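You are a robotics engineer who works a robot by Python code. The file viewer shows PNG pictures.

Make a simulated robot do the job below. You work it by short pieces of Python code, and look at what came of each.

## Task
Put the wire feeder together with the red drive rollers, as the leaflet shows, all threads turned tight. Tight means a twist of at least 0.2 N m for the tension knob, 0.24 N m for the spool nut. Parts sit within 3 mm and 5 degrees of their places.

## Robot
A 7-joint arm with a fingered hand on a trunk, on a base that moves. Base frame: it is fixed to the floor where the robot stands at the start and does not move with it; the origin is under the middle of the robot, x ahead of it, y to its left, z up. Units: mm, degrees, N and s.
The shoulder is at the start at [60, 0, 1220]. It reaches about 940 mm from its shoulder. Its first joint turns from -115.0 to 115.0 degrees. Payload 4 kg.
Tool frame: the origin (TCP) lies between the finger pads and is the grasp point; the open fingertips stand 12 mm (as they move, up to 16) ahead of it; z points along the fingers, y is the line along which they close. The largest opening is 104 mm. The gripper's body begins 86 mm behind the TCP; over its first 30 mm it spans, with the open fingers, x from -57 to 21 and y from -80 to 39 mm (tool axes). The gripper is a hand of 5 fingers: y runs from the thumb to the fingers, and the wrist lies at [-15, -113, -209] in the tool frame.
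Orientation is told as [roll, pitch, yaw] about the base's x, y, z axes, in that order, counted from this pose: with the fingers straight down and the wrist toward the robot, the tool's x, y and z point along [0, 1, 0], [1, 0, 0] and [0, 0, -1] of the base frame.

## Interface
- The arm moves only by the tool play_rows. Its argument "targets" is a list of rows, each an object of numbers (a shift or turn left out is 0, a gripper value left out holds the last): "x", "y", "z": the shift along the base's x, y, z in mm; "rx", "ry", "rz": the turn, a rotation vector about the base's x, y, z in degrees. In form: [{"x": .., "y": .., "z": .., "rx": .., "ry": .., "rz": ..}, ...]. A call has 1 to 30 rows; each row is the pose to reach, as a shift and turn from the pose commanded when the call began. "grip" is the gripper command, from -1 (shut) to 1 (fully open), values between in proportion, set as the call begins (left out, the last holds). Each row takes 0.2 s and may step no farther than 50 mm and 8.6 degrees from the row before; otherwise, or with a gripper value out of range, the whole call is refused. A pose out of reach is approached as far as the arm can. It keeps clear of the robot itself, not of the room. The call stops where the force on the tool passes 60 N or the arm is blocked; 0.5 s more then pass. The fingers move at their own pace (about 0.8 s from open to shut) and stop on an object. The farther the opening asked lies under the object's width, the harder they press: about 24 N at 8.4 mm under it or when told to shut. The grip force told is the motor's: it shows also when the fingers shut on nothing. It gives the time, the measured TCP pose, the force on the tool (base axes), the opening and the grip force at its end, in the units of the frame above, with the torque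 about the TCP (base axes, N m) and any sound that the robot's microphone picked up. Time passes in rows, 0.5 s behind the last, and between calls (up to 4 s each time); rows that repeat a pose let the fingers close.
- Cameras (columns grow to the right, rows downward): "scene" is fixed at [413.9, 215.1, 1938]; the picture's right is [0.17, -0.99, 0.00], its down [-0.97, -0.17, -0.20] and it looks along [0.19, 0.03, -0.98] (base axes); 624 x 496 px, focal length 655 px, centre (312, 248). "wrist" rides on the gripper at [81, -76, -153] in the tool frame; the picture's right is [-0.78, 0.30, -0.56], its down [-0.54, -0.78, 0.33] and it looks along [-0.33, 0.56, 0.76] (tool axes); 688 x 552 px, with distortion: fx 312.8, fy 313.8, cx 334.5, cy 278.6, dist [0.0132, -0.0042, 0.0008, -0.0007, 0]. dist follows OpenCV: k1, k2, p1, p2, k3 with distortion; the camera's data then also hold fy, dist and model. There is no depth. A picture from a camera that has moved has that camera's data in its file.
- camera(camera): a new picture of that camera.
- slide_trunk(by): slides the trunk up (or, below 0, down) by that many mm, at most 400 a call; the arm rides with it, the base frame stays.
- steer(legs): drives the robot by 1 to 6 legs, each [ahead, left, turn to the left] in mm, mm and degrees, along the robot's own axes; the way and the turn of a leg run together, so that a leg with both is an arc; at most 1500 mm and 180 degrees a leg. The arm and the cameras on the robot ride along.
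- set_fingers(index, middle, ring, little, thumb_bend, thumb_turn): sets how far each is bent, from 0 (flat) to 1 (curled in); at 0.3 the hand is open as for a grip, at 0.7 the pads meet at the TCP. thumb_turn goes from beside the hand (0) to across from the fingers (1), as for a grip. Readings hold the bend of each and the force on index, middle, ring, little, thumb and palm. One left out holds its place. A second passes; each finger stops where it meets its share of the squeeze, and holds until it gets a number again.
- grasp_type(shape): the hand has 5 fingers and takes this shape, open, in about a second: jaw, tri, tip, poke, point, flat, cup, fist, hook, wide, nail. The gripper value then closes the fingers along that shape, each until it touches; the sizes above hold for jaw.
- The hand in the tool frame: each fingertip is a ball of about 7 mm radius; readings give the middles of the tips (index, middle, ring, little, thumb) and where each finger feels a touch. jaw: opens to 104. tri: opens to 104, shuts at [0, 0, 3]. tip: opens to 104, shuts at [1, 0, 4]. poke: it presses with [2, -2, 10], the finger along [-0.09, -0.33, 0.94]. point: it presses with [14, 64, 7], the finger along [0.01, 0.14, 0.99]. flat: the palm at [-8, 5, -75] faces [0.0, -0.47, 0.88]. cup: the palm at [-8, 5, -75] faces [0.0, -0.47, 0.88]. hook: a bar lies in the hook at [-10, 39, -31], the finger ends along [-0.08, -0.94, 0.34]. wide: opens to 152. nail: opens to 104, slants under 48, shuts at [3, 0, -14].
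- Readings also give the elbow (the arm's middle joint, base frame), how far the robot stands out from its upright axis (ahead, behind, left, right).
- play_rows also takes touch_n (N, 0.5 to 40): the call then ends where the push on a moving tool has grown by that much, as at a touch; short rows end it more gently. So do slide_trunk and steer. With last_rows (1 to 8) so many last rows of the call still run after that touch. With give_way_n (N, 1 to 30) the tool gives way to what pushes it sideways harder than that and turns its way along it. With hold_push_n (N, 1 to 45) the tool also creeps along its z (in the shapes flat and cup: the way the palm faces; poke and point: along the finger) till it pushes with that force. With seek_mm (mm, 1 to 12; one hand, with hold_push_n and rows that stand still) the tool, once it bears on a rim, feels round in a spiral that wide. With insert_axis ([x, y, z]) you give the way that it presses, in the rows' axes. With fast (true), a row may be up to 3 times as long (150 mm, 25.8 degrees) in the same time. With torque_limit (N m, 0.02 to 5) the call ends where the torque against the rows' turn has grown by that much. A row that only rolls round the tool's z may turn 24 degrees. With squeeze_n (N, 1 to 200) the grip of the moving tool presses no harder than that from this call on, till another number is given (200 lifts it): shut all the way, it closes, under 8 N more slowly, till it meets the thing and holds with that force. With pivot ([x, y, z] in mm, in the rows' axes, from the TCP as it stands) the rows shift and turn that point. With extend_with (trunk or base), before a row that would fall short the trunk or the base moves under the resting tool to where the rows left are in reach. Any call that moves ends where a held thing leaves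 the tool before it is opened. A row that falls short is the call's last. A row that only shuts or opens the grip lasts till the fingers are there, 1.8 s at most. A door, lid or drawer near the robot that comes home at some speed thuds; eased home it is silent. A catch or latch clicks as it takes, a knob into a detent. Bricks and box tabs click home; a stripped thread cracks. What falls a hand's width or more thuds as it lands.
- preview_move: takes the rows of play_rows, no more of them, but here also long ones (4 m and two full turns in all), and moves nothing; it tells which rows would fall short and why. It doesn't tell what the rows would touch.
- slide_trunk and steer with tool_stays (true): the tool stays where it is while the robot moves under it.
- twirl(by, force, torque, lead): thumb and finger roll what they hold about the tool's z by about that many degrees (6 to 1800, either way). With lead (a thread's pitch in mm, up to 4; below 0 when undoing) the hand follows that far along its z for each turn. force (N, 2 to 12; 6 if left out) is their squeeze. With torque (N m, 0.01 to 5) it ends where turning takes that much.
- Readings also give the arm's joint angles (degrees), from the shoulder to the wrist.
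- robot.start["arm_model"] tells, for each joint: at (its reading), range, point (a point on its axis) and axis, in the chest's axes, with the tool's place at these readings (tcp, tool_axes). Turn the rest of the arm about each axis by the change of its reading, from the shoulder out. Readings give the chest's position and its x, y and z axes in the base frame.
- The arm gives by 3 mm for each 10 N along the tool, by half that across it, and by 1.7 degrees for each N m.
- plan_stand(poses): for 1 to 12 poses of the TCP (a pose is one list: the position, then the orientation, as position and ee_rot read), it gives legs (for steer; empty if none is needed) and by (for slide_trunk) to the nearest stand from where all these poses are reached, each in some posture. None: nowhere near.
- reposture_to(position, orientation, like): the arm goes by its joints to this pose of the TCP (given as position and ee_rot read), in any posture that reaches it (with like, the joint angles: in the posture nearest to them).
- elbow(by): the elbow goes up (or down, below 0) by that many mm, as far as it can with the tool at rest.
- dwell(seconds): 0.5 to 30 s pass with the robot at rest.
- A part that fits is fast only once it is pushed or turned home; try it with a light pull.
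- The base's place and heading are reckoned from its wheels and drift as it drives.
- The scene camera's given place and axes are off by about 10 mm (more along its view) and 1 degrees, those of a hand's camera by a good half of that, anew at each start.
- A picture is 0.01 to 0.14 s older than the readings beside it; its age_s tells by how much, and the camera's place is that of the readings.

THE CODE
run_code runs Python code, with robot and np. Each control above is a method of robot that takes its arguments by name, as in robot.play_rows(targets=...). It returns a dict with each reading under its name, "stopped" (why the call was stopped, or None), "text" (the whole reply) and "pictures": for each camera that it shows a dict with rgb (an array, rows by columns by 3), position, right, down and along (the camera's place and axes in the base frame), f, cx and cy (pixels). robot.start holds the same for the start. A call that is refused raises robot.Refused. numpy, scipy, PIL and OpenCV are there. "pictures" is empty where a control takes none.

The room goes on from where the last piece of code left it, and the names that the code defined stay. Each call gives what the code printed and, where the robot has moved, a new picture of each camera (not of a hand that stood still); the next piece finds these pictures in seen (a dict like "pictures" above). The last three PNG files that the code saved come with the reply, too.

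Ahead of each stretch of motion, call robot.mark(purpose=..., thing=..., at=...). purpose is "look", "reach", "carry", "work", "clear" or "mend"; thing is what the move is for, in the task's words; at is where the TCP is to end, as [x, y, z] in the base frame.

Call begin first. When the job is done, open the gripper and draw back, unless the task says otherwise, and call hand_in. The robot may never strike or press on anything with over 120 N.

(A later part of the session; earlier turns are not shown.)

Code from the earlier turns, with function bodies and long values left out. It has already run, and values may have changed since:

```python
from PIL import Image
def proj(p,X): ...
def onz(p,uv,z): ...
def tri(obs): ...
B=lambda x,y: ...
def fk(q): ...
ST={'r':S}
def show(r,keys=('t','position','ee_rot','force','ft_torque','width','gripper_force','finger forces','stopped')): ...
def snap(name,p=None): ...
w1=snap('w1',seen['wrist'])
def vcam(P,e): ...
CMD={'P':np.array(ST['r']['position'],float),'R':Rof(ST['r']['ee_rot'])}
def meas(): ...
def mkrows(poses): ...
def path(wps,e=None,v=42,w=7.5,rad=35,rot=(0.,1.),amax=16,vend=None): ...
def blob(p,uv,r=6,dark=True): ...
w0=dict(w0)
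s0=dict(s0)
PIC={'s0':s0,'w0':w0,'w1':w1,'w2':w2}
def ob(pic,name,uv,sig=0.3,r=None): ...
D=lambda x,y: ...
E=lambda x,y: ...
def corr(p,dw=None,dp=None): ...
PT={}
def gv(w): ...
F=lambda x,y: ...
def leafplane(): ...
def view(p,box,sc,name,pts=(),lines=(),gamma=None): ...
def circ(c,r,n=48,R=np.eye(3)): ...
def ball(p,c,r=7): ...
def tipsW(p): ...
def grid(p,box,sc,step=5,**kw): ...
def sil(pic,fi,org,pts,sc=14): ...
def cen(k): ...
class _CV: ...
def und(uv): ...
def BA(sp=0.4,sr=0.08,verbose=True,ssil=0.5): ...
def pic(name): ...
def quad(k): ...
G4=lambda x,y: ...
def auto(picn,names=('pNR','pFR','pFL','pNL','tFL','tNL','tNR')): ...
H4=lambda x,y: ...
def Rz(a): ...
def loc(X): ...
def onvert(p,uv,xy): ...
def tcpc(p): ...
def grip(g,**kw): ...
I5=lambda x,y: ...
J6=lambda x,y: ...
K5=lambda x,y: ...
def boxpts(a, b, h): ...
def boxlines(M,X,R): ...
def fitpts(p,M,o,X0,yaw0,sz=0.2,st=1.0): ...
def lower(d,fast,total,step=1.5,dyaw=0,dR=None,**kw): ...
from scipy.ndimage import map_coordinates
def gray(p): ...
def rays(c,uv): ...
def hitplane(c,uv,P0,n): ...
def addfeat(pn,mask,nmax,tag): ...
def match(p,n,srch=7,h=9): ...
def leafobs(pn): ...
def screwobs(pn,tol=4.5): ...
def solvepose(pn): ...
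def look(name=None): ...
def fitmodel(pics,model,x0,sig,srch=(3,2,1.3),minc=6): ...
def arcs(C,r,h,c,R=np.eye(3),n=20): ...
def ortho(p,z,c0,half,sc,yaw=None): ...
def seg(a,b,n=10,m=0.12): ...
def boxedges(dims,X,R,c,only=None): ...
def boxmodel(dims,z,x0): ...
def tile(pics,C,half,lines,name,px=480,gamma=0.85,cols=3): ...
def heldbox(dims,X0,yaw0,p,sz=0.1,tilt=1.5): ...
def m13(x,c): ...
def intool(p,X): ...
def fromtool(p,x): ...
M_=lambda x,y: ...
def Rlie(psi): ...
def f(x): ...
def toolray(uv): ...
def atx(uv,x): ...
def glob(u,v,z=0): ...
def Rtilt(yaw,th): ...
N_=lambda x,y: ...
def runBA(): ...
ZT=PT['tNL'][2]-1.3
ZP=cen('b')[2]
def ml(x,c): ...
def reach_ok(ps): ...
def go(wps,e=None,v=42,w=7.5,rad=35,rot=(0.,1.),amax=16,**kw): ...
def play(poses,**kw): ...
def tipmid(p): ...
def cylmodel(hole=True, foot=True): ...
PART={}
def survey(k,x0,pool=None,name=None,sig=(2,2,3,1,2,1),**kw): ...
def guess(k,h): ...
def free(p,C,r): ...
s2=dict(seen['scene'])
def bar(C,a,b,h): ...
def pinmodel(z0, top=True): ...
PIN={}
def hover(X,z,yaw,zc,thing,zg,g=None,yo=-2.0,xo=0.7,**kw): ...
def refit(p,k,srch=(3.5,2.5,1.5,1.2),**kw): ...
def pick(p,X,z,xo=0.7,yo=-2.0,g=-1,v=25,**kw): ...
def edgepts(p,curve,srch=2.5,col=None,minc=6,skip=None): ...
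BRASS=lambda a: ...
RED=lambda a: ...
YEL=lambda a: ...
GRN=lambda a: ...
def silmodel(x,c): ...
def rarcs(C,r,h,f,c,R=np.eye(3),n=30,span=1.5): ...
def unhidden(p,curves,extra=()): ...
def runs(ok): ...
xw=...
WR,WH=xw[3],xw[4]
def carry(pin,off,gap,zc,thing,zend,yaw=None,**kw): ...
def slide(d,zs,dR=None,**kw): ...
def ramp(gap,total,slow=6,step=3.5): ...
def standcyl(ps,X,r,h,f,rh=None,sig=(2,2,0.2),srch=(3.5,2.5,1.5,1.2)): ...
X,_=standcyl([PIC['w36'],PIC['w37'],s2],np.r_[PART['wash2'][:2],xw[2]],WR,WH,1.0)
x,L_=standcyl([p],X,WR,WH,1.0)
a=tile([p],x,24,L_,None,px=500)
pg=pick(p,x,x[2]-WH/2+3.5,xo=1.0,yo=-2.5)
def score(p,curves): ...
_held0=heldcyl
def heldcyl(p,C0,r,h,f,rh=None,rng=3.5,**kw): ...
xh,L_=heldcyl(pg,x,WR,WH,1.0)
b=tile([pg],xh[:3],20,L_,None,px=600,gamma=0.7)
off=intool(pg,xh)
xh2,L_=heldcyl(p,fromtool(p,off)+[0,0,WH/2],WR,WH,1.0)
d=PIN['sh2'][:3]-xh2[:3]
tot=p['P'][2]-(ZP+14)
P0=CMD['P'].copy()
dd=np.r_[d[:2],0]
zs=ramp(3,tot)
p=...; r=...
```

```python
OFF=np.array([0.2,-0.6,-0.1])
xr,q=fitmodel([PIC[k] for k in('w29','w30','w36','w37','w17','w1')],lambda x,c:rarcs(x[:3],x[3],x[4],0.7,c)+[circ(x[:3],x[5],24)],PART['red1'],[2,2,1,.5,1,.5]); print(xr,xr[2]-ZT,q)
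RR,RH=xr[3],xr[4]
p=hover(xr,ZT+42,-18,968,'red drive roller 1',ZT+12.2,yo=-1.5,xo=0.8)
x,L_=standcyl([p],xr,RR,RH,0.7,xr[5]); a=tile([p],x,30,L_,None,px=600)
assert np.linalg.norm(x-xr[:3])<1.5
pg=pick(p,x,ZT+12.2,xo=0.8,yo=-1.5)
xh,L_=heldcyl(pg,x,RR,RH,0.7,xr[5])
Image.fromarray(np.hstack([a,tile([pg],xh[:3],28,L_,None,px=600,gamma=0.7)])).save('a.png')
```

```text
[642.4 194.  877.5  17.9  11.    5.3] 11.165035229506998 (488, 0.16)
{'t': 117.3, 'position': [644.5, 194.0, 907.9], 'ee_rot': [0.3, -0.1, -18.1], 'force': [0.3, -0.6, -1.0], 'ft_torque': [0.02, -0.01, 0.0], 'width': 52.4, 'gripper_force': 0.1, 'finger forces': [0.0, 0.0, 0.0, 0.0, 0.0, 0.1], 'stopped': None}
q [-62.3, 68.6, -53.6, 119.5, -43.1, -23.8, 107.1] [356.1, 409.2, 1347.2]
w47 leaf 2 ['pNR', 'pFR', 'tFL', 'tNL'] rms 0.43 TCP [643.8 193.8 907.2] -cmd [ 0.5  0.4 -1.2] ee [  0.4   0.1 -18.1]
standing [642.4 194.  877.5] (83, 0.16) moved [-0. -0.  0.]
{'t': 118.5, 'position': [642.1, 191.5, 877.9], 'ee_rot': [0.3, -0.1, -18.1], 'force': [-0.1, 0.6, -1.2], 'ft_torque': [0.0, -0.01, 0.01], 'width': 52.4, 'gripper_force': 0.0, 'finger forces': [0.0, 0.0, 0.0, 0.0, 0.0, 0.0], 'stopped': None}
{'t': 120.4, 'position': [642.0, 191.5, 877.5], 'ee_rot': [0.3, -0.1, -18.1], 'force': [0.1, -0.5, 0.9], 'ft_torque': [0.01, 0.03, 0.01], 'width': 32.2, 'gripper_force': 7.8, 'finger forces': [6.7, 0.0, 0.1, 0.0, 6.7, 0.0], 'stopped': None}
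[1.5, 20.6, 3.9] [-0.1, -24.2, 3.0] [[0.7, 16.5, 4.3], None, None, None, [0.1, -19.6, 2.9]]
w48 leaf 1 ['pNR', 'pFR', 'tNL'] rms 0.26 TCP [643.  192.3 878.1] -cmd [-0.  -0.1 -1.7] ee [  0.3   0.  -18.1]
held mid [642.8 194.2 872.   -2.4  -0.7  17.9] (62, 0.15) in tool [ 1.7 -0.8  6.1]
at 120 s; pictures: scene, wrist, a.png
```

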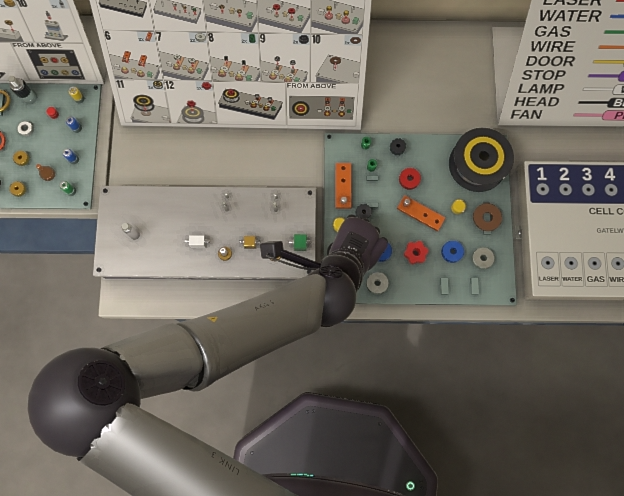

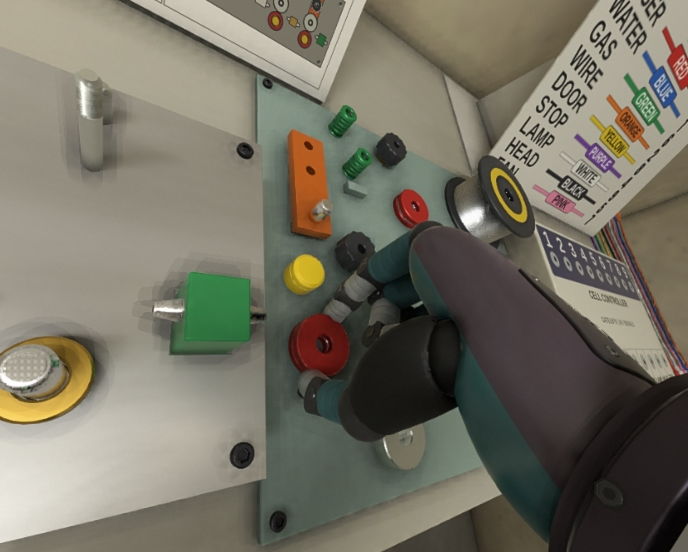

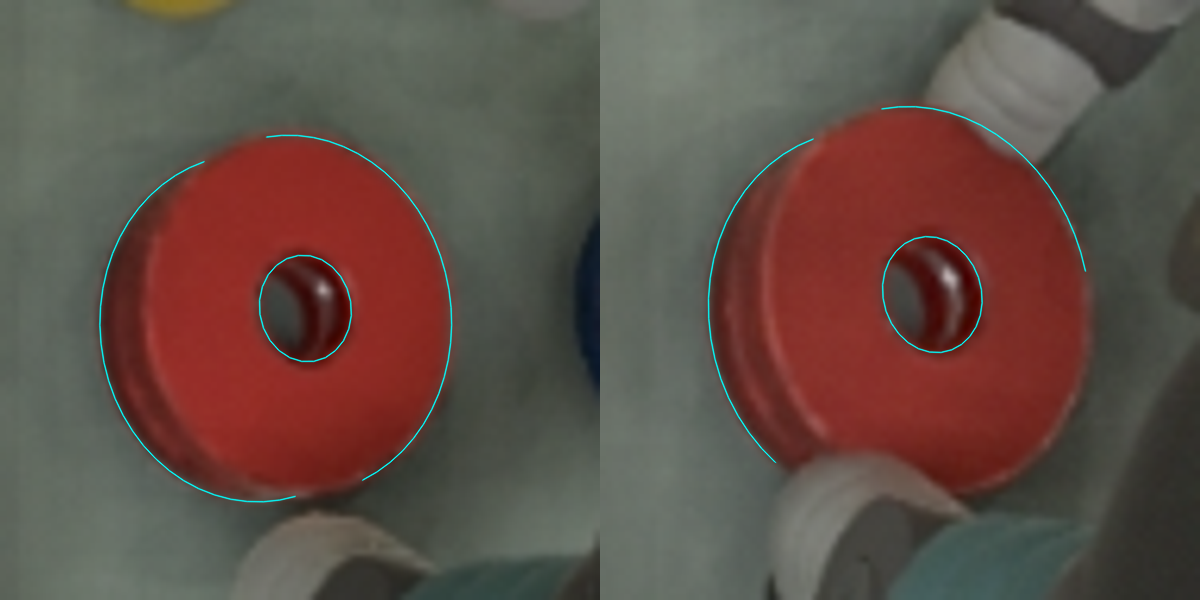

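```python
def unhidden(p,curves,extra=()):
    c=corr(p); tp=p['tips'][4]; B_=[(fromtool(p,tp),8.8),(fromtool(p,tp+[0,-6,-10]),10),(fromtool(p,tp+[0,-11,-20]),11),(fromtool(p,[0,-38,-46]),14),(fromtool(p,[0,-32,-62]),16)]+list(extra); out=[]
    for cv in curves:
        d=cv-c['position']; L_=np.linalg.norm(d,axis=1); d=d/L_[:,None]; ok=np.ones(len(cv),bool)
        for b,rr in B_:
            v=b-c['position']; ok&=~((np.linalg.norm(np.cross(d,v),axis=1)<rr)&(d@v<L_+3))
        out.append(ok)
    return out
xh,L_=heldcyl(pg,x,RR,RH,0.7,xr[5],sz=0.4)
off=intool(pg,xh); OFF=np.array([0.4,-0.5,-0.4])
p=carry(PIN['sh1'],off,RH/2+4.5,970,'red drive roller 1',ZP+19.5,v=35)
xh2,L_=heldcyl(p,fromtool(p,off)+[0,0,RH/2],RR,RH,0.7,xr[5],sz=0.4,tilt=3); print('to pin',PIN['sh1'][:3]-xh2[:3])
tile([p],xh2[:3],28,lambda c:L_(c)+pinmodel(ZP)(PIN['sh1'],c),'a.png',px=700,gamma=0.7)
```

```text
held mid [642.7 194.2 872.1  -3.   -0.1  17.9] (76, 0.18) in tool [ 1.7 -0.9  6. ]
{'t': 123.2, 'position': [597.2, 382.2, 954.1], 'ee_rot': [0.2, 0.1, 9.0], 'force': [0.1, 0.9, -1.2], 'ft_torque': [0.0, 0.01, 0.01], 'width': 32.2, 'gripper_force': 8.0, 'finger forces': [6.8, 0.0, 0.1, 0.0, 6.7, 0.2], 'stopped': None}
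[1.5, 20.6, 3.9] [0.7, -24.6, 2.7] q [-80.2, 55.6, -50.1, 116.8, -54.5, -16.2, 104.3]
w49 leaf 26 ['pNR', 'pFL', 'tNL'] rms 0.07 TCP [597.8 381.5 954.5] -cmd [ 0.2 -0.8 -0.7] ee [0.2 0.1 9. ]
held mid [596.7 383.7 948.2  -2.4  -0.1  17.9] (73, 0.16) in tool [ 2.3 -0.7  6.3]
to pin [ 0.2 -0.4 -9.4]
at 123 s; pictures: scene, wrist, a.png
```

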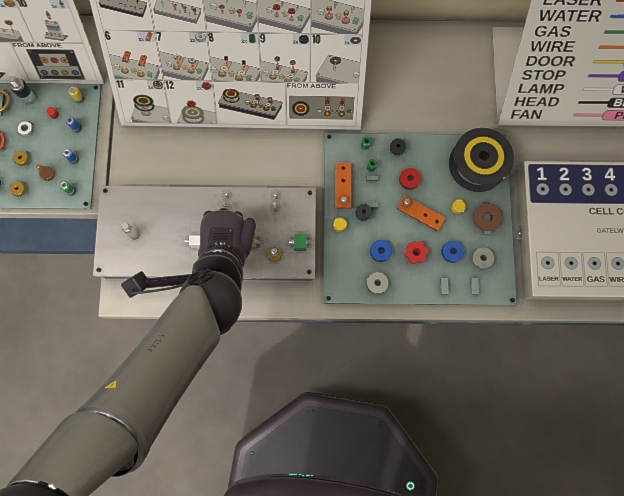

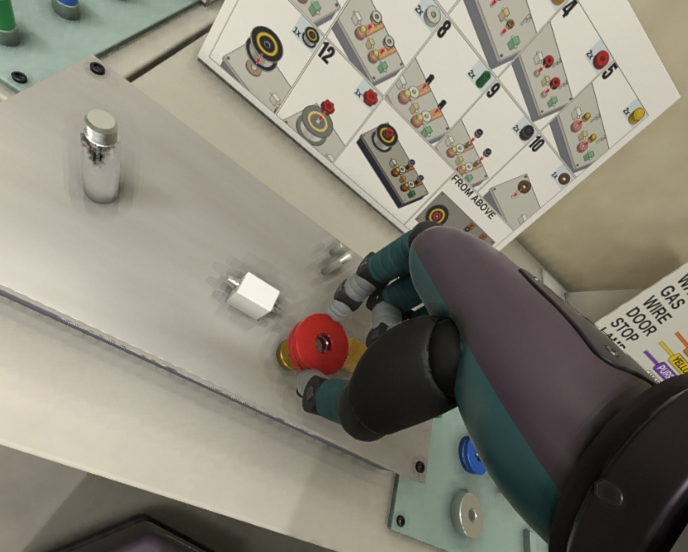

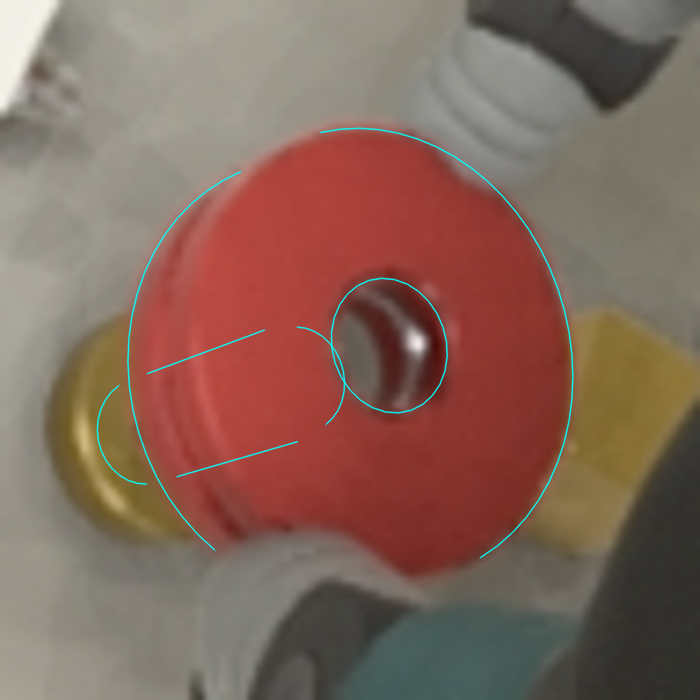

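```python
off=intool(p,xh2); d=PIN['sh1'][:3]-xh2[:3]; tot=xh2[2]-RH/2-(ZP+WH)+1.2
zs=ramp(-d[2]-RH/2,tot-3)+[tot-1.5,tot]
r=slide(d,zs,touch_n=3); show(r)
p=look(); h=fromtool(p,off)[2]-RH/2-ZP; print('foot over plate',h)
if h<WH+3:
    robot.mark(purpose='clear',thing='red drive roller 1',at=[598,382,970])
    r=grip(gv(52)); show(r); p=look()
C=np.r_[PIN['sh1'][:2],ZP+WH+RH]
tile([p],C,32,lambda c:rarcs(C,RR,RH,.7,c),'a.png',px=600,gamma=0.7)
```

```text
{'t': 126.6, 'position': [598.1, 382.5, 930.0], 'ee_rot': [0.2, 0.1, 9.0], 'force': [0.3, 0.6, 0.4], 'ft_torque': [0.01, 0.01, -0.01], 'width': 32.2, 'gripper_force': 7.8, 'finger forces': [7.0, 0.0, 0.1, 0.0, 6.9, 0.1], 'stopped': "stopped in row 13: the force on the tool changed by as much as was asked; the commanded pose now lies on the row's line, as far along as the tool got"}
w50 leaf 24 ['pNR', 'pFL', 'tNL'] rms 0.08 TCP [598.  381.6 929.5] -cmd [ 0.2 -0.3 -0.5] ee [0.2 0.1 9. ]
foot over plate 8.31399298197266
{'t': 128.2, 'position': [598.1, 382.4, 929.5], 'ee_rot': [0.2, 0.0, 9.0], 'force': [-0.1, 0.0, -0.2], 'ft_torque': [0.02, 0.01, 0.0], 'width': 52.2, 'gripper_force': 0.0, 'finger forces': [0.0, 0.0, 0.0, 0.0, 0.0, 0.1], 'stopped': None}
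w51 leaf 24 ['pNR', 'pFL', 'tNL'] rms 0.08 TCP [597.9 381.6 929. ] -cmd [ 0.2 -0.4 -1. ] ee [0.2 0.1 9. ]
at 128 s; pictures: scene, wrist, a.png
```

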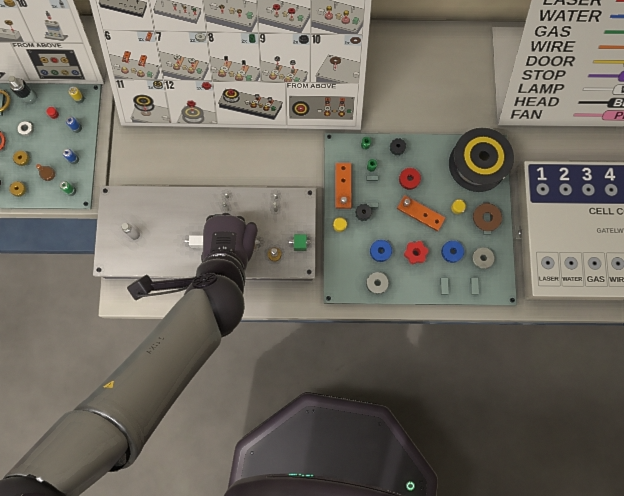

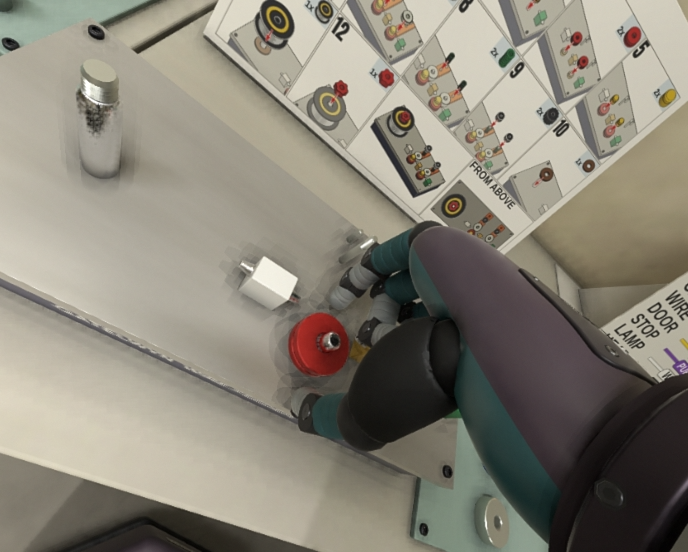

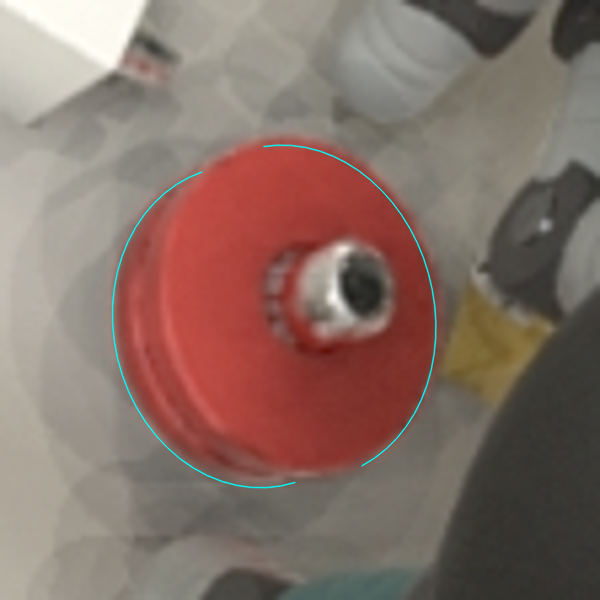

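```python
OFF=np.array([0.3,-0.2,-0.9])
X,_=standcyl([PIC[k] for k in('w13','w14','w29','w30','w47','w48')],np.r_[PART['red2'][:2],xr[2]],RR,RH,0.7,xr[5])
print('arm2 pin',tri([(corr(s0),B(550,492)),(corr(PIC['w13']),(148.5,422.5))])[0],'corner',onz(corr(s0),B(541,450),ZT+10))
p=hover(X,ZT+45,-33,972,'red drive roller 2',ZT+12.2,yo=-1.2,xo=1.0)
x,L_=standcyl([p],X,RR,RH,0.7,xr[5]); a=tile([p],x,45,L_,None,px=500)
assert np.linalg.norm(x-X)<1.5
pg=pick(p,x,ZT+12.2,xo=1.0,yo=-1.2)
xh,L_=heldcyl(pg,x,RR,RH,0.7,xr[5],sz=0.4); b=tile([pg],xh[:3],28,L_,None,px=500,gamma=0.7)
off=intool(pg,xh)
assert ST['r']['finger forces'][0]>5 and ST['r']['width']>28 and np.abs(off[:2]).max()<3
OFF=np.array([0.3,-0.5,-0.6])
p=carry(PIN['sh2'],off,RH/2+4.5,975,'red drive roller 2',ZP+20,v=35)
xh2,L_=heldcyl(p,fromtool(p,off)+[0,0,RH/2],RR,RH,0.7,xr[5],sz=0.4,tilt=3); print('to pin',PIN['sh2'][:3]-xh2[:3])
Image.fromarray(np.hstack([a,b,tile([p],xh2[:3],28,lambda c:L_(c)+pinmodel(ZP)(PIN['sh2'],c),None,px=500,gamma=0.7)])).save('a.png')
```

```text
standing [784.1 104.1 877.4] (451, 0.19) moved [-0.   0.1 -0.1]
arm2 pin [738.8 104.4 884.6] corner [753.2 108.  876.4]
{'t': 131.7, 'position': [784.9, 102.6, 910.0], 'ee_rot': [0.2, 0.1, -32.8], 'force': [0.0, 0.3, -0.6], 'ft_torque': [0.0, 0.01, 0.02], 'width': 52.2, 'gripper_force': 0.1, 'finger forces': [0.0, 0.1, 0.0, 0.1, 0.0, 0.0], 'stopped': None}
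q [-17.0, 57.6, -18.4, 92.1, -67.5, 9.7, 108.8] [487.8, 202.9, 1406.1]
w52 leaf 1 ['tNR'] rms 0.03 TCP [784.1 103.2 911. ] -cmd [-0.2  0.4 -1.3] ee [  0.2   0.2 -32.9]
standing [784.2 103.4 877.4] (83, 0.16) moved [ 0.1 -0.7 -0. ]
{'t': 133.0, 'position': [786.1, 100.3, 877.9], 'ee_rot': [0.2, 0.1, -33.0], 'force': [0.1, 0.5, -0.3], 'ft_torque': [-0.01, 0.02, -0.01], 'width': 52.2, 'gripper_force': 0.1, 'finger forces': [0.0, 0.0, 0.1, 0.1, 0.0, 0.1], 'stopped': None}
{'t': 134.9, 'position': [785.1, 101.2, 878.1], 'ee_rot': [0.2, 0.0, -33.0], 'force': [0.1, 0.2, 0.0], 'ft_torque': [0.03, 0.0, -0.04], 'width': 29.4, 'gripper_force': 3.7, 'finger forces': [7.2, 0.0, 0.0, 0.0, 7.3, 0.0], 'stopped': None}
[0.8, 20.8, 4.3] [0.1, -23.8, 2.8] [[1.1, 16.7, 4.0], None, None, None, [0.3, -19.7, 3.1]]
w53 leaf 0 [] rms 0.00 TCP [785.9  99.8 878.7] -cmd [ 1.  -1.7 -1.2] ee [  0.2   0.1 -32.9]
held mid [786.4 101.9 871.7  -0.4  -0.6  17.9] (73, 0.13) in tool [ 2.  -0.7  7. ]
{'t': 138.2, 'position': [608.8, 303.7, 955.9], 'ee_rot': [0.4, 0.0, 8.9], 'force': [-0.6, 0.5, -1.1], 'ft_torque': [0.02, -0.02, 0.0], 'width': 29.3, 'gripper_force': 8.1, 'finger forces': [7.1, 0.0, 0.0, 0.1, 7.3, 0.0], 'stopped': None}
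[0.8, 20.8, 4.3] [0.1, -23.8, 2.8] q [-68.1, 51.3, -48.1, 123.1, -42.0, -23.5, 79.7]
w54 leaf 20 ['tFL', 'tNL'] rms 0.09 TCP [610.1 302.9 956.7] -cmd [ 0.5 -0.3  0.1] ee [0.3 0.1 8.9]
held mid [608.8 305.  949.5  -3.7  -0.   17.9] (76, 0.2) in tool [ 2.2 -1.   7.2]
to pin [  0.2  -0.4 -10.5]
at 138 s; pictures: scene, wrist, a.png
```

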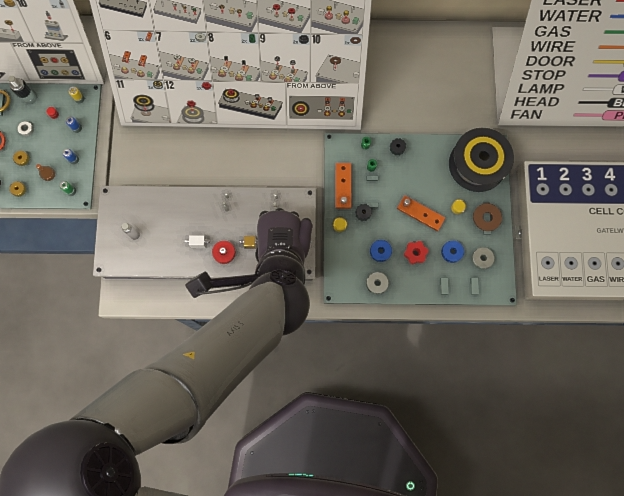

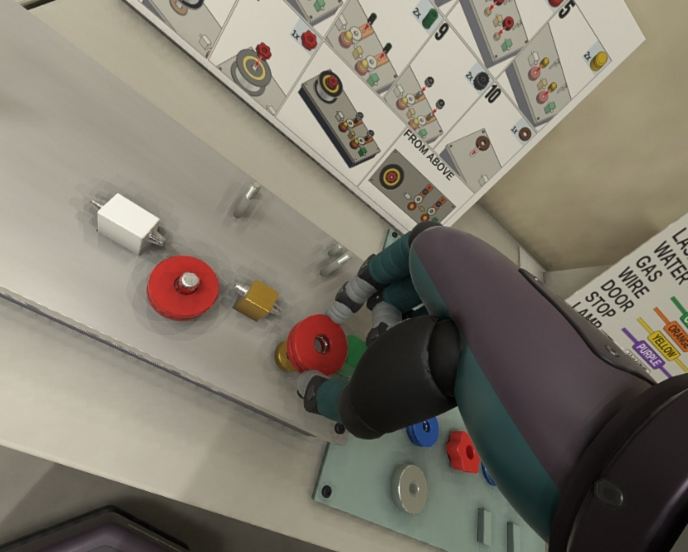

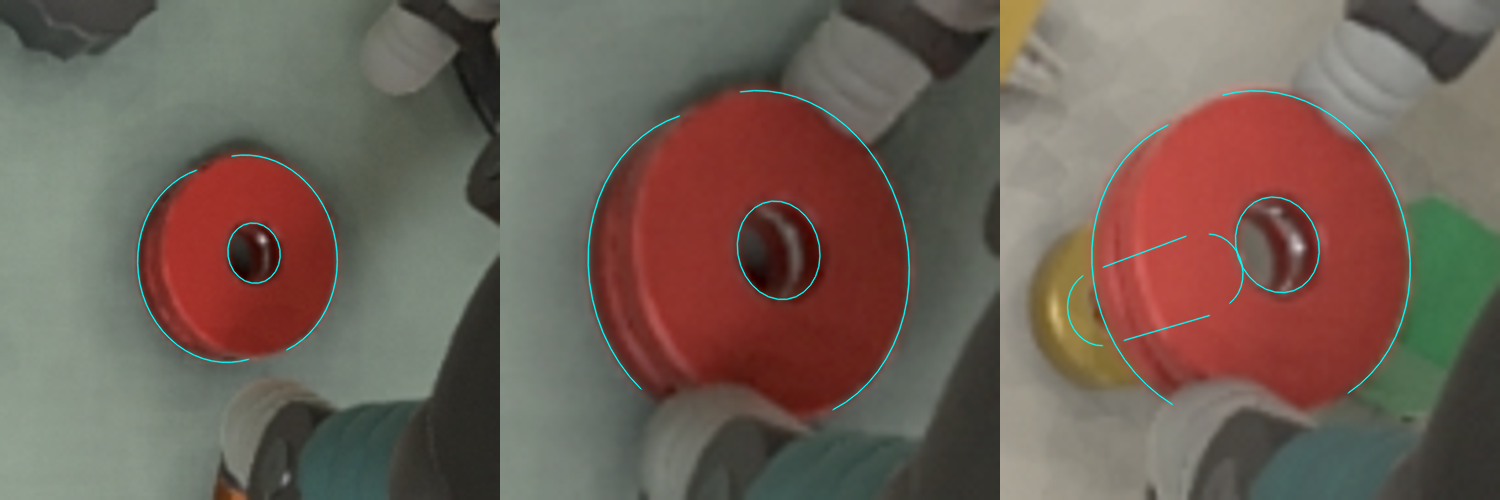

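```python
WH=8.0
off=intool(p,xh2)-[0,0,0.4]; d=PIN['sh2'][:3]-xh2[:3]+[0.15,-0.15,0]; tot=xh2[2]+0.4-RH/2-(ZP+WH)+1.0
zs=ramp(-d[2]-RH/2,tot-3)+[tot-1.5,tot]
r=slide(d,zs,touch_n=3); show(r)
p=look(); h=fromtool(p,off)[2]-RH/2-ZP; print('foot over plate',h)
if h<WH+3:
    robot.mark(purpose='clear',thing='red drive roller 2',at=[610,303,970])
    r=grip(gv(48)); show(r); p=look()
C=np.r_[PIN['sh2'][:2],ZP+WH+RH]
a=tile([p],C,32,lambda c:rarcs(C,RR,RH,.7,c),None,px=500,gamma=0.7)
xc,q=fitmodel([PIC[k] for k in('w4','w5','w17','w29','w30','w36','w47','w48')],lambda x,c:rarcs(x[:3],x[3],x[4],1.2,c),np.r_[guess('cap1',17),11,17],[2,2,2,1,2],srch=(4,2.5,1.5,1.2)); print(xc,xc[2]-ZT,q)
Image.fromarray(np.hstack([a,tile([PIC['w17'],PIC['w48']],xc[:3]-[0,0,8],20,lambda c:rarcs(xc[:3],xc[3],xc[4],1.2,c),None,px=500)])).save('a.png')
```

```text
{'t': 141.5, 'position': [610.7, 302.4, 930.6], 'ee_rot': [0.4, 0.0, 9.0], 'force': [-0.9, 0.0, 1.0], 'ft_torque': [0.03, -0.01, 0.02], 'width': 29.9, 'gripper_force': 8.4, 'finger forces': [7.4, 0.0, 0.0, 0.0, 7.6, 0.0], 'stopped': "stopped in row 13: the force on the tool changed by as much as was asked; the commanded pose now lies on the row's line, as far along as the tool got"}
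w55 leaf 18 ['tNL'] rms 0.05 TCP [609.8 302.2 930.3] -cmd [-0.2 -0.5 -0.3] ee [0.4 0.  9. ]
foot over plate 8.592651022706491
{'t': 143.2, 'position': [610.7, 302.3, 930.5], 'ee_rot': [0.4, 0.0, 9.0], 'force': [0.1, 0.5, 0.0], 'ft_torque': [-0.01, -0.01, -0.03], 'width': 47.0, 'gripper_force': 0.1, 'finger forces': [0.0, 0.1, 0.0, 0.0, 0.0, 0.1], 'stopped': None}
w56 leaf 18 ['tNL'] rms 0.05 TCP [609.9 302.  930.1] -cmd [-0.1 -0.6 -0.5] ee [0.4 0.  9. ]
[684.2 209.  881.1  10.8  15.1] 14.733319423639841 (479, 0.15)
at 143 s; pictures: scene, wrist, a.png
```

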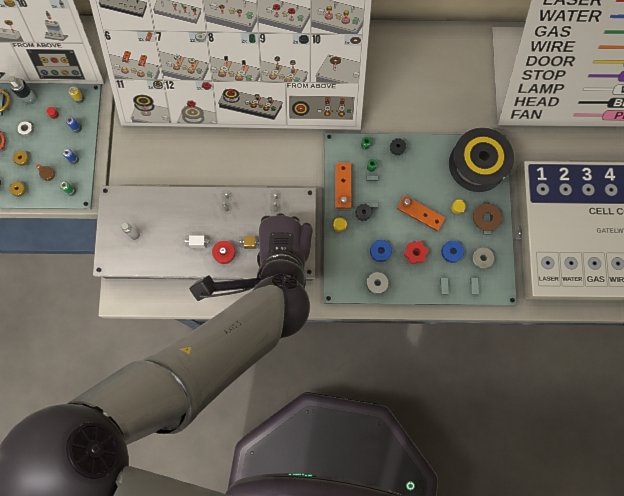

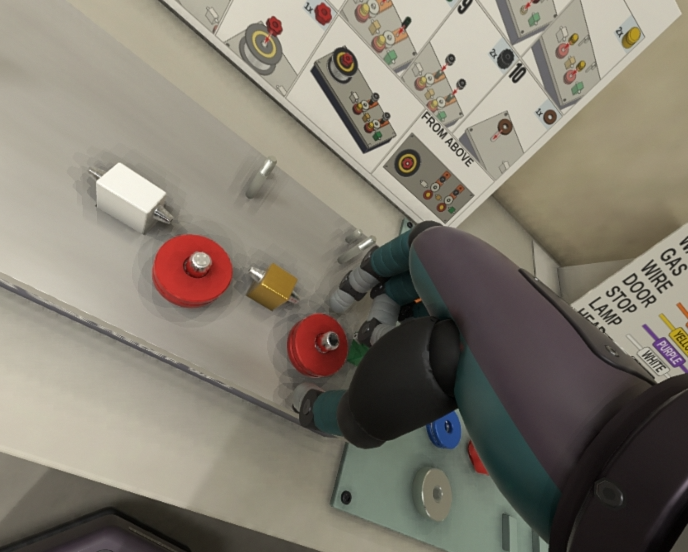

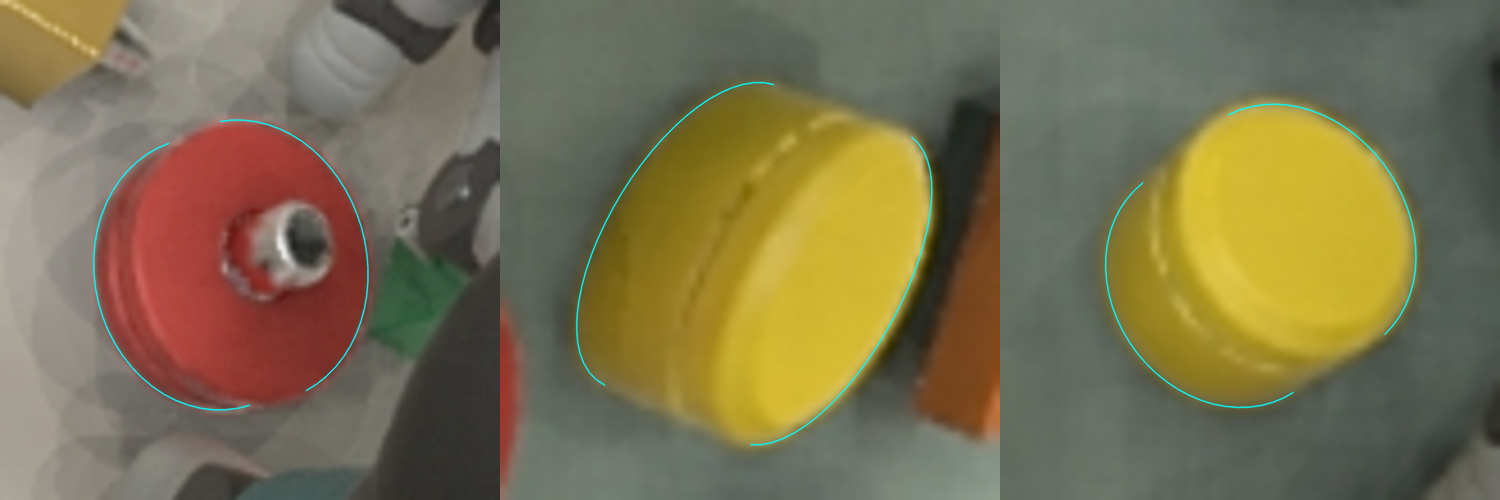

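```python
POOL=[s2,w0,w1]+[PIC[k] for k in('w3','w4','w5','w13','w14','w17','w29','w30','w36','w37','w41','w42','w47','w48','w52')]
CR,CHt=xc[3],xc[4]; PART['cap1']=xc
def surv(k,x0,f=0.8,hole=True,sig=(2,2,2,1,2,1),pool=None):
    ps=[p for p in (pool or POOL) if free(p,x0[:3],x0[3]+1) and free(p,np.array(x0[:3])-[0,0,x0[4]],x0[3]+1)]
    m=lambda x,c:rarcs(x[:3],x[3],x[4],f,c)+([circ(x[:3],x[5],20)] if hole else [])
    x,q=fitmodel(ps,m,x0,sig,srch=(3.5,2.5,1.5,1.2)); PART[k]=x; print(k,x,'top over tray %.1f'%(x[2]-ZT),q,[p['name'] for p in ps])
    ps=sorted(ps,key=lambda p:np.linalg.norm(corr(p)['position']-x[:3]))[:5:2]
    while len(ps)<3: ps.append(ps[-1])
    return tile(ps,x[:3]-[0,0,x[4]/2],max(x[3],x[4]*.6)*1.6,lambda c:m(x,c),None,px=250,cols=3)
ims=[surv('cap2',np.r_[guess('cap2',15),10.8,15,0],1.2,False,sig=(2,2,.3,.2,.3,1)),
surv('knob1',np.r_[guess('knob1',21),13,15,3],sig=(2,2,2,1,2,.3)),surv('knob2',np.r_[guess('knob2',21),13,15,3],sig=(2,2,2,1,2,.3)),
surv('spr1',np.r_[guess('spr1',22),8,22,3.5],1.5),surv('spr2',np.r_[guess('spr2',22),8,22,3.5],1.5),
surv('grey1',np.r_[guess('grey1',11),17.5,11,5]),surv('grey2',np.r_[guess('grey2',11),17.5,11,5]),
surv('disc',np.r_[guess('disc',13),23,5,8],0.4)]
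Image.fromarray(np.vstack([np.hstack(ims[i:i+2]) for i in range(0,8,2)])).save('a.png')
# arms: origin under the end hole, x toward the end hole
def armmodel(x,c):
    # x,y,ztop,yaw,width,front,back,hole pitch,thick
    R=Rz(x[3]); T=lambda a,b,z=0:np.array(x[:3])+R@[a,b,z]; w=x[4]/2
    return [seg(T(x[5],w),T(x[5],-w)),seg(T(-x[6],w),T(-x[6],-w)),seg(T(x[5],w),T(-x[6]+25,w),16),seg(T(x[5],-w),T(-x[6]+25,-w),16),circ(T(0,0),x[8],16),circ(T(-x[7],0),x[8],16)]
ARM={}; ims=[]
for k,h1,h2,pl in(('arm1','a1h1','a1h2',('w4','w5','w13','w14','w29','w30','w36','w47','w48','w1')),('arm2','a2h1','a2h2',('w13','w1','w0','w52','w29'))):
    d=PT[h1]-PT[h2]; ps=[PIC[n] for n in pl if free(PIC[n],PT[h2],12)]+[s2]
    x,q=fitmodel(ps,armmodel,np.r_[PT[h1],np.degrees(np.arctan2(d[1],d[0])),25,9,66,22,3.3],[2,2,2,2,1,2,2,.5,.5],srch=(4,2.5,1.5,1.2)); ARM[k]=x; print(k,x,x[2]-ZT,q,[p['name'] for p in ps])
    ims.append(tile(ps[-4:-1],PT[h2],52,lambda c:armmodel(x,c),None,px=500))
Image.fromarray(np.vstack([np.pad(i,((0,0),(0,1500-i.shape[1]),(0,0))) for i in ims])).save('b.png')
```

```text
cap2 [747.5  16.3 881.9  10.5  14.9   0. ] top over tray 15.5 (168, 0.13) ['s2', 'w0', 'w1']
knob1 [710.2 173.2 885.7  13.4  13.2   3.2] top over tray 19.4 (675, 0.22) ['s2', 'w0', 'w1', 'w29', 'w30', 'w36', 'w37', 'w41', 'w42']
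knob2 [835.4 132.  885.3  13.4  13.    3.2] top over tray 18.9 (966, 0.21) ['s2', 'w0', 'w1', 'w5', 'w13', 'w14', 'w29', 'w30', 'w41', 'w42', 'w47', 'w48', 'w52']
spr1 [834.  186.9 887.7   7.7  22.3   4.3] top over tray 21.3 (1224, 0.21) ['s2', 'w0', 'w1', 'w4', 'w5', 'w13', 'w14', 'w17', 'w29', 'w30', 'w36', 'w37', 'w41', 'w42', 'w47', 'w48', 'w52']
spr2 [795.6 171.1 887.6   8.1  19.6   4. ] top over tray 21.2 (1138, 0.24) ['s2', 'w0', 'w1', 'w4', 'w5', 'w13', 'w14', 'w17', 'w29', 'w30', 'w37', 'w41', 'w42', 'w47', 'w48', 'w52']
grey1 [596.5 133.  878.5  17.6  12.3   5.8] top over tray 12.1 (695, 0.2) ['s2', 'w0', 'w1', 'w3', 'w29', 'w30', 'w36', 'w37', 'w41', 'w42']
grey2 [666.1 -34.5 877.9  17.9  11.4   5.2] top over tray 11.6 (265, 0.18) ['s2', 'w0', 'w3', 'w52']
disc [737.1 -34.1 877.4  24.2   3.9   7.8] top over tray 11.0 (159, 0.21) ['s2', 'w0']
arm1 [781.4 218.5 881.5   8.8  25.7   9.1  69.4  21.9   3.5] 15.113541914380335 (918, 0.15) ['w4', 'w5', 'w13', 'w14', 'w29', 'w30', 'w36', 'w47', 'w48', 'w1', 's2']
arm2 [ 717.2   48.5  872.6 -111.    25.8    9.4   64.2   22.1    3.6] 6.241165474311629 (293, 0.13) ['w13', 'w1', 'w0', 's2']
at 143 s; pictures: a.png, b.png
```

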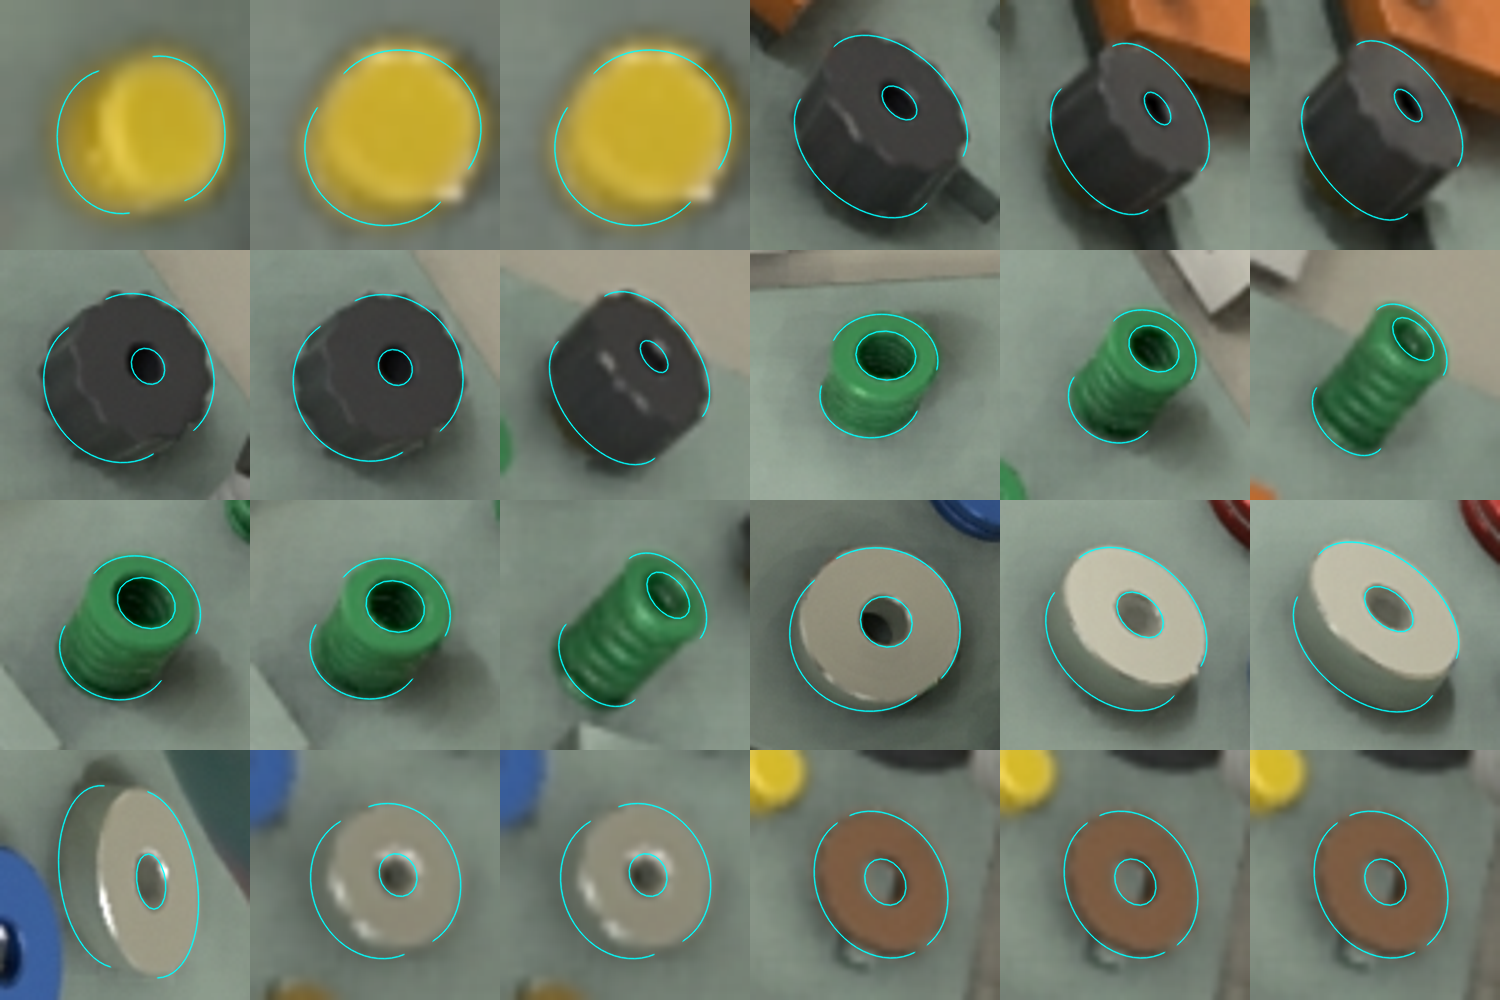

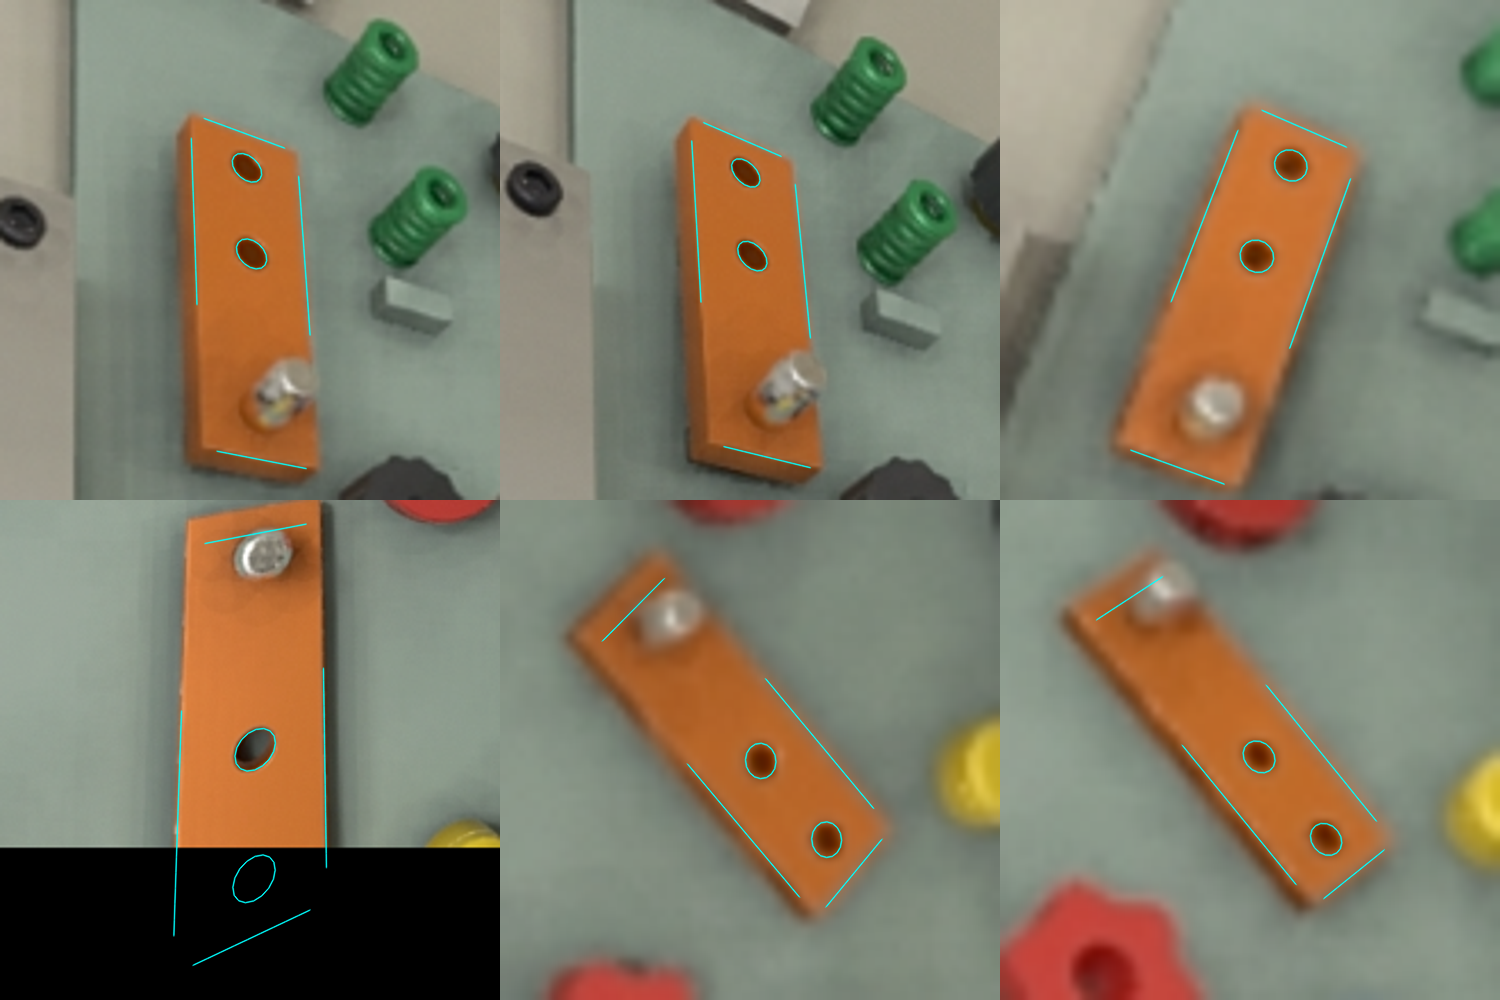

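```python
OFF=np.array([0.2,-0.3,-0.6])
X=PART['cap1'][:3]
r=None
p=hover(X,ZT+40,50,972,'yellow cap 1',ZT+13,yo=0.0,xo=0.7,g=gv(33))
print(ST['r']['fingertips'])
x,L_=standcyl([p],X,CR,CHt,1.2); a=tile([p],x,45,L_,'a.png',px=700)
print(intool(p,x))
```

```text
{'t': 145.7, 'position': [684.4, 208.3, 905.5], 'ee_rot': [0.1, -0.2, 50.1], 'force': [-0.2, 0.4, 0.6], 'ft_torque': [0.03, -0.02, -0.02], 'width': 32.3, 'gripper_force': 0.1, 'finger forces': [0.0, 0.0, 0.0, 0.0, 0.0, 0.0], 'stopped': None}
q [-33.4, 64.6, -44.7, 104.1, -68.8, -59.8, 51.7] [467.2, 297.7, 1371.4]
w57 leaf 21 ['pNR', 'pFR', 'tNL'] rms 0.17 TCP [684.8 207.9 905.4] -cmd [ 0.2 -0.9 -1.5] ee [ 0.3  0.  50. ]
[[-0.3, 23.0, 4.1], [-8.8, -3.7, -47.4], [-25.5, -7.6, -55.3], [-36.5, -7.6, -60.7], [-0.6, -24.0, 3.3]]
standing [684.  208.9 881.1] (60, 0.13) moved [-0.2 -0.1  0. ]
[ 1.1  0.2 24.3]
at 146 s; pictures: scene, wrist, a.png
```

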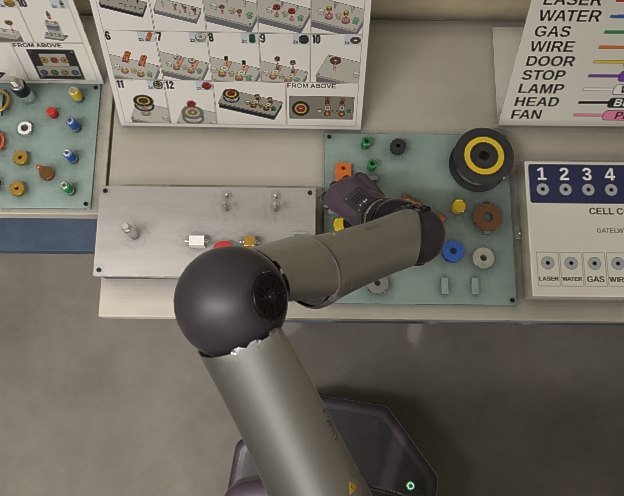

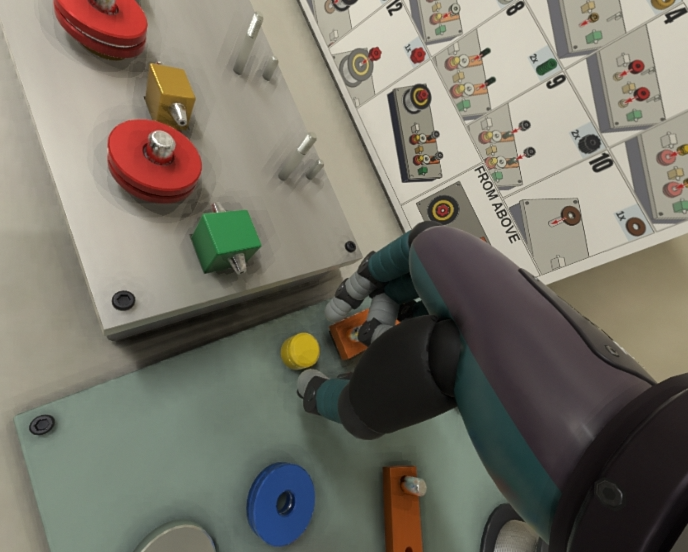

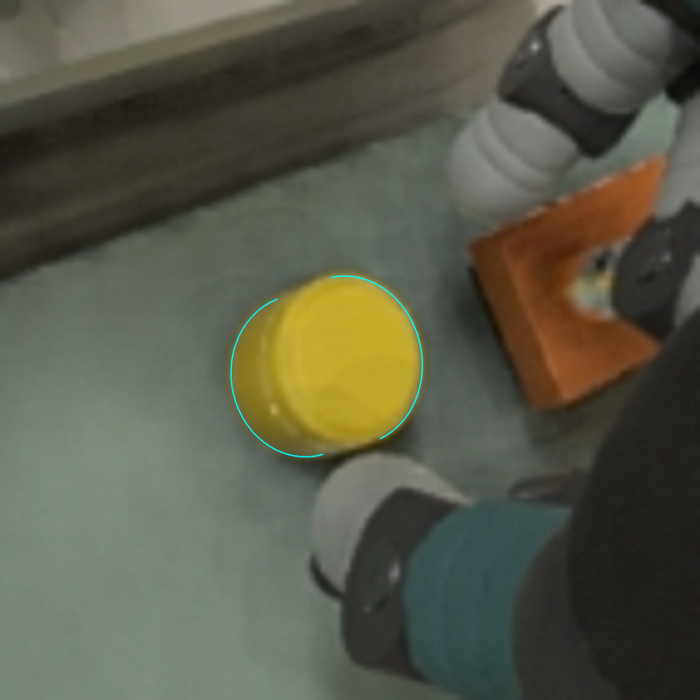

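```python
def pick(p,X,z,xo=0.7,yo=-1.0,g=-1,v=25,touch=None,**kw):
    tgt=np.array([X[0],X[1],z])-CMD['R']@[xo,yo,0]; t=CMD['P']+tgt-p['P']
    r=go([np.r_[t[:2],0.55*CMD['P'][2]+0.45*t[2]],t],v=v,rad=8,**({'touch_n':touch} if touch else {})); show(r)
    if r['stopped']: raise RuntimeError('touched on the way down')
    r=grip(g,**kw); show(r); print(r['fingertips'][0],r['fingertips'][4],r.get('touch')); return look()
pg=pick(p,x,ZT+13,xo=0.8,yo=0,touch=3,squeeze_n=10)
xh,L_=heldcyl(pg,x,CR,CHt,1.2,sz=0.2); b=tile([pg],xh[:3],22,L_,None,px=600,gamma=0.8)
off=intool(pg,xh)
assert ST['r']['finger forces'][0]>3 and ST['r']['width']>12 and np.abs(off[:2]).max()<4
OFF=np.array([0.2,-0.6,-0.6])
p=carry(PIN['sh1'],off,CHt/2+4,972,'yellow cap 1',ZP+32,v=35)
xh2,L_=heldcyl(p,fromtool(p,off)+[0,0,CHt/2],CR,CHt,1.2,sz=0.2,tilt=2); print('to pin',PIN['sh1'][:3]-xh2[:3])
Image.fromarray(np.hstack([b,tile([p],xh2[:3],22,lambda c:L_(c)+pinmodel(ZP)(PIN['sh1'],c),None,px=600,gamma=0.8)])).save('a.png')
```

```text
{'t': 147.3, 'position': [685.3, 208.7, 879.6], 'ee_rot': [0.2, 0.0, 50.1], 'force': [0.6, 0.2, -0.3], 'ft_torque': [0.0, 0.02, 0.0], 'width': 32.3, 'gripper_force': 0.0, 'finger forces': [0.0, 0.0, 0.0, 0.1, 0.0, 0.0], 'stopped': None}
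{'t': 148.9, 'position': [685.3, 208.5, 879.6], 'ee_rot': [0.2, 0.0, 50.1], 'force': [-0.1, -0.8, 1.1], 'ft_torque': [0.03, 0.0, -0.02], 'width': 18.4, 'gripper_force': 4.3, 'finger forces': [3.8, 0.1, 0.1, 0.2, 4.0, 0.0], 'stopped': None}
[0.5, 15.9, 4.0] [-0.1, -17.1, 2.9] [[1.9, 10.6, 3.7], None, None, None, [0.8, -11.1, 2.6]]
w58 leaf 17 ['pNR', 'pFR'] rms 0.08 TCP [685.5 208.1 879.4] -cmd [ 1.2 -1.2 -1.5] ee [ 0.2 -0.1 49.9]
held mid [683.9 209.5 873.6  -0.5   0.4  10.8] (49, 0.11) in tool [2.1 0.  5.8]
{'t': 152.1, 'position': [596.4, 380.9, 954.9], 'ee_rot': [0.3, -0.1, 8.8], 'force': [-0.4, -0.8, -0.2], 'ft_torque': [-0.04, -0.02, 0.03], 'width': 19.7, 'gripper_force': 4.3, 'finger forces': [3.5, 0.1, 0.0, 0.1, 3.4, 0.1], 'stopped': None}
[0.7, 14.8, 3.1] [-0.1, -17.1, 2.9] q [-75.5, 51.3, -44.0, 117.0, -43.1, -12.0, 89.1]
w59 leaf 26 ['pNR', 'pFL', 'tNL'] rms 0.06 TCP [597.6 381.3 954.4] -cmd [ 0.7 -0.6 -2.3] ee [0.3 0.1 8.8]
held mid [597.1 383.5 948.6   1.4  -0.5  10.8] (49, 0.14) in tool [ 2.3 -0.2  5.8]
to pin [-0.3 -0.2 -9.9]
at 152 s; pictures: scene, wrist, a.png
```

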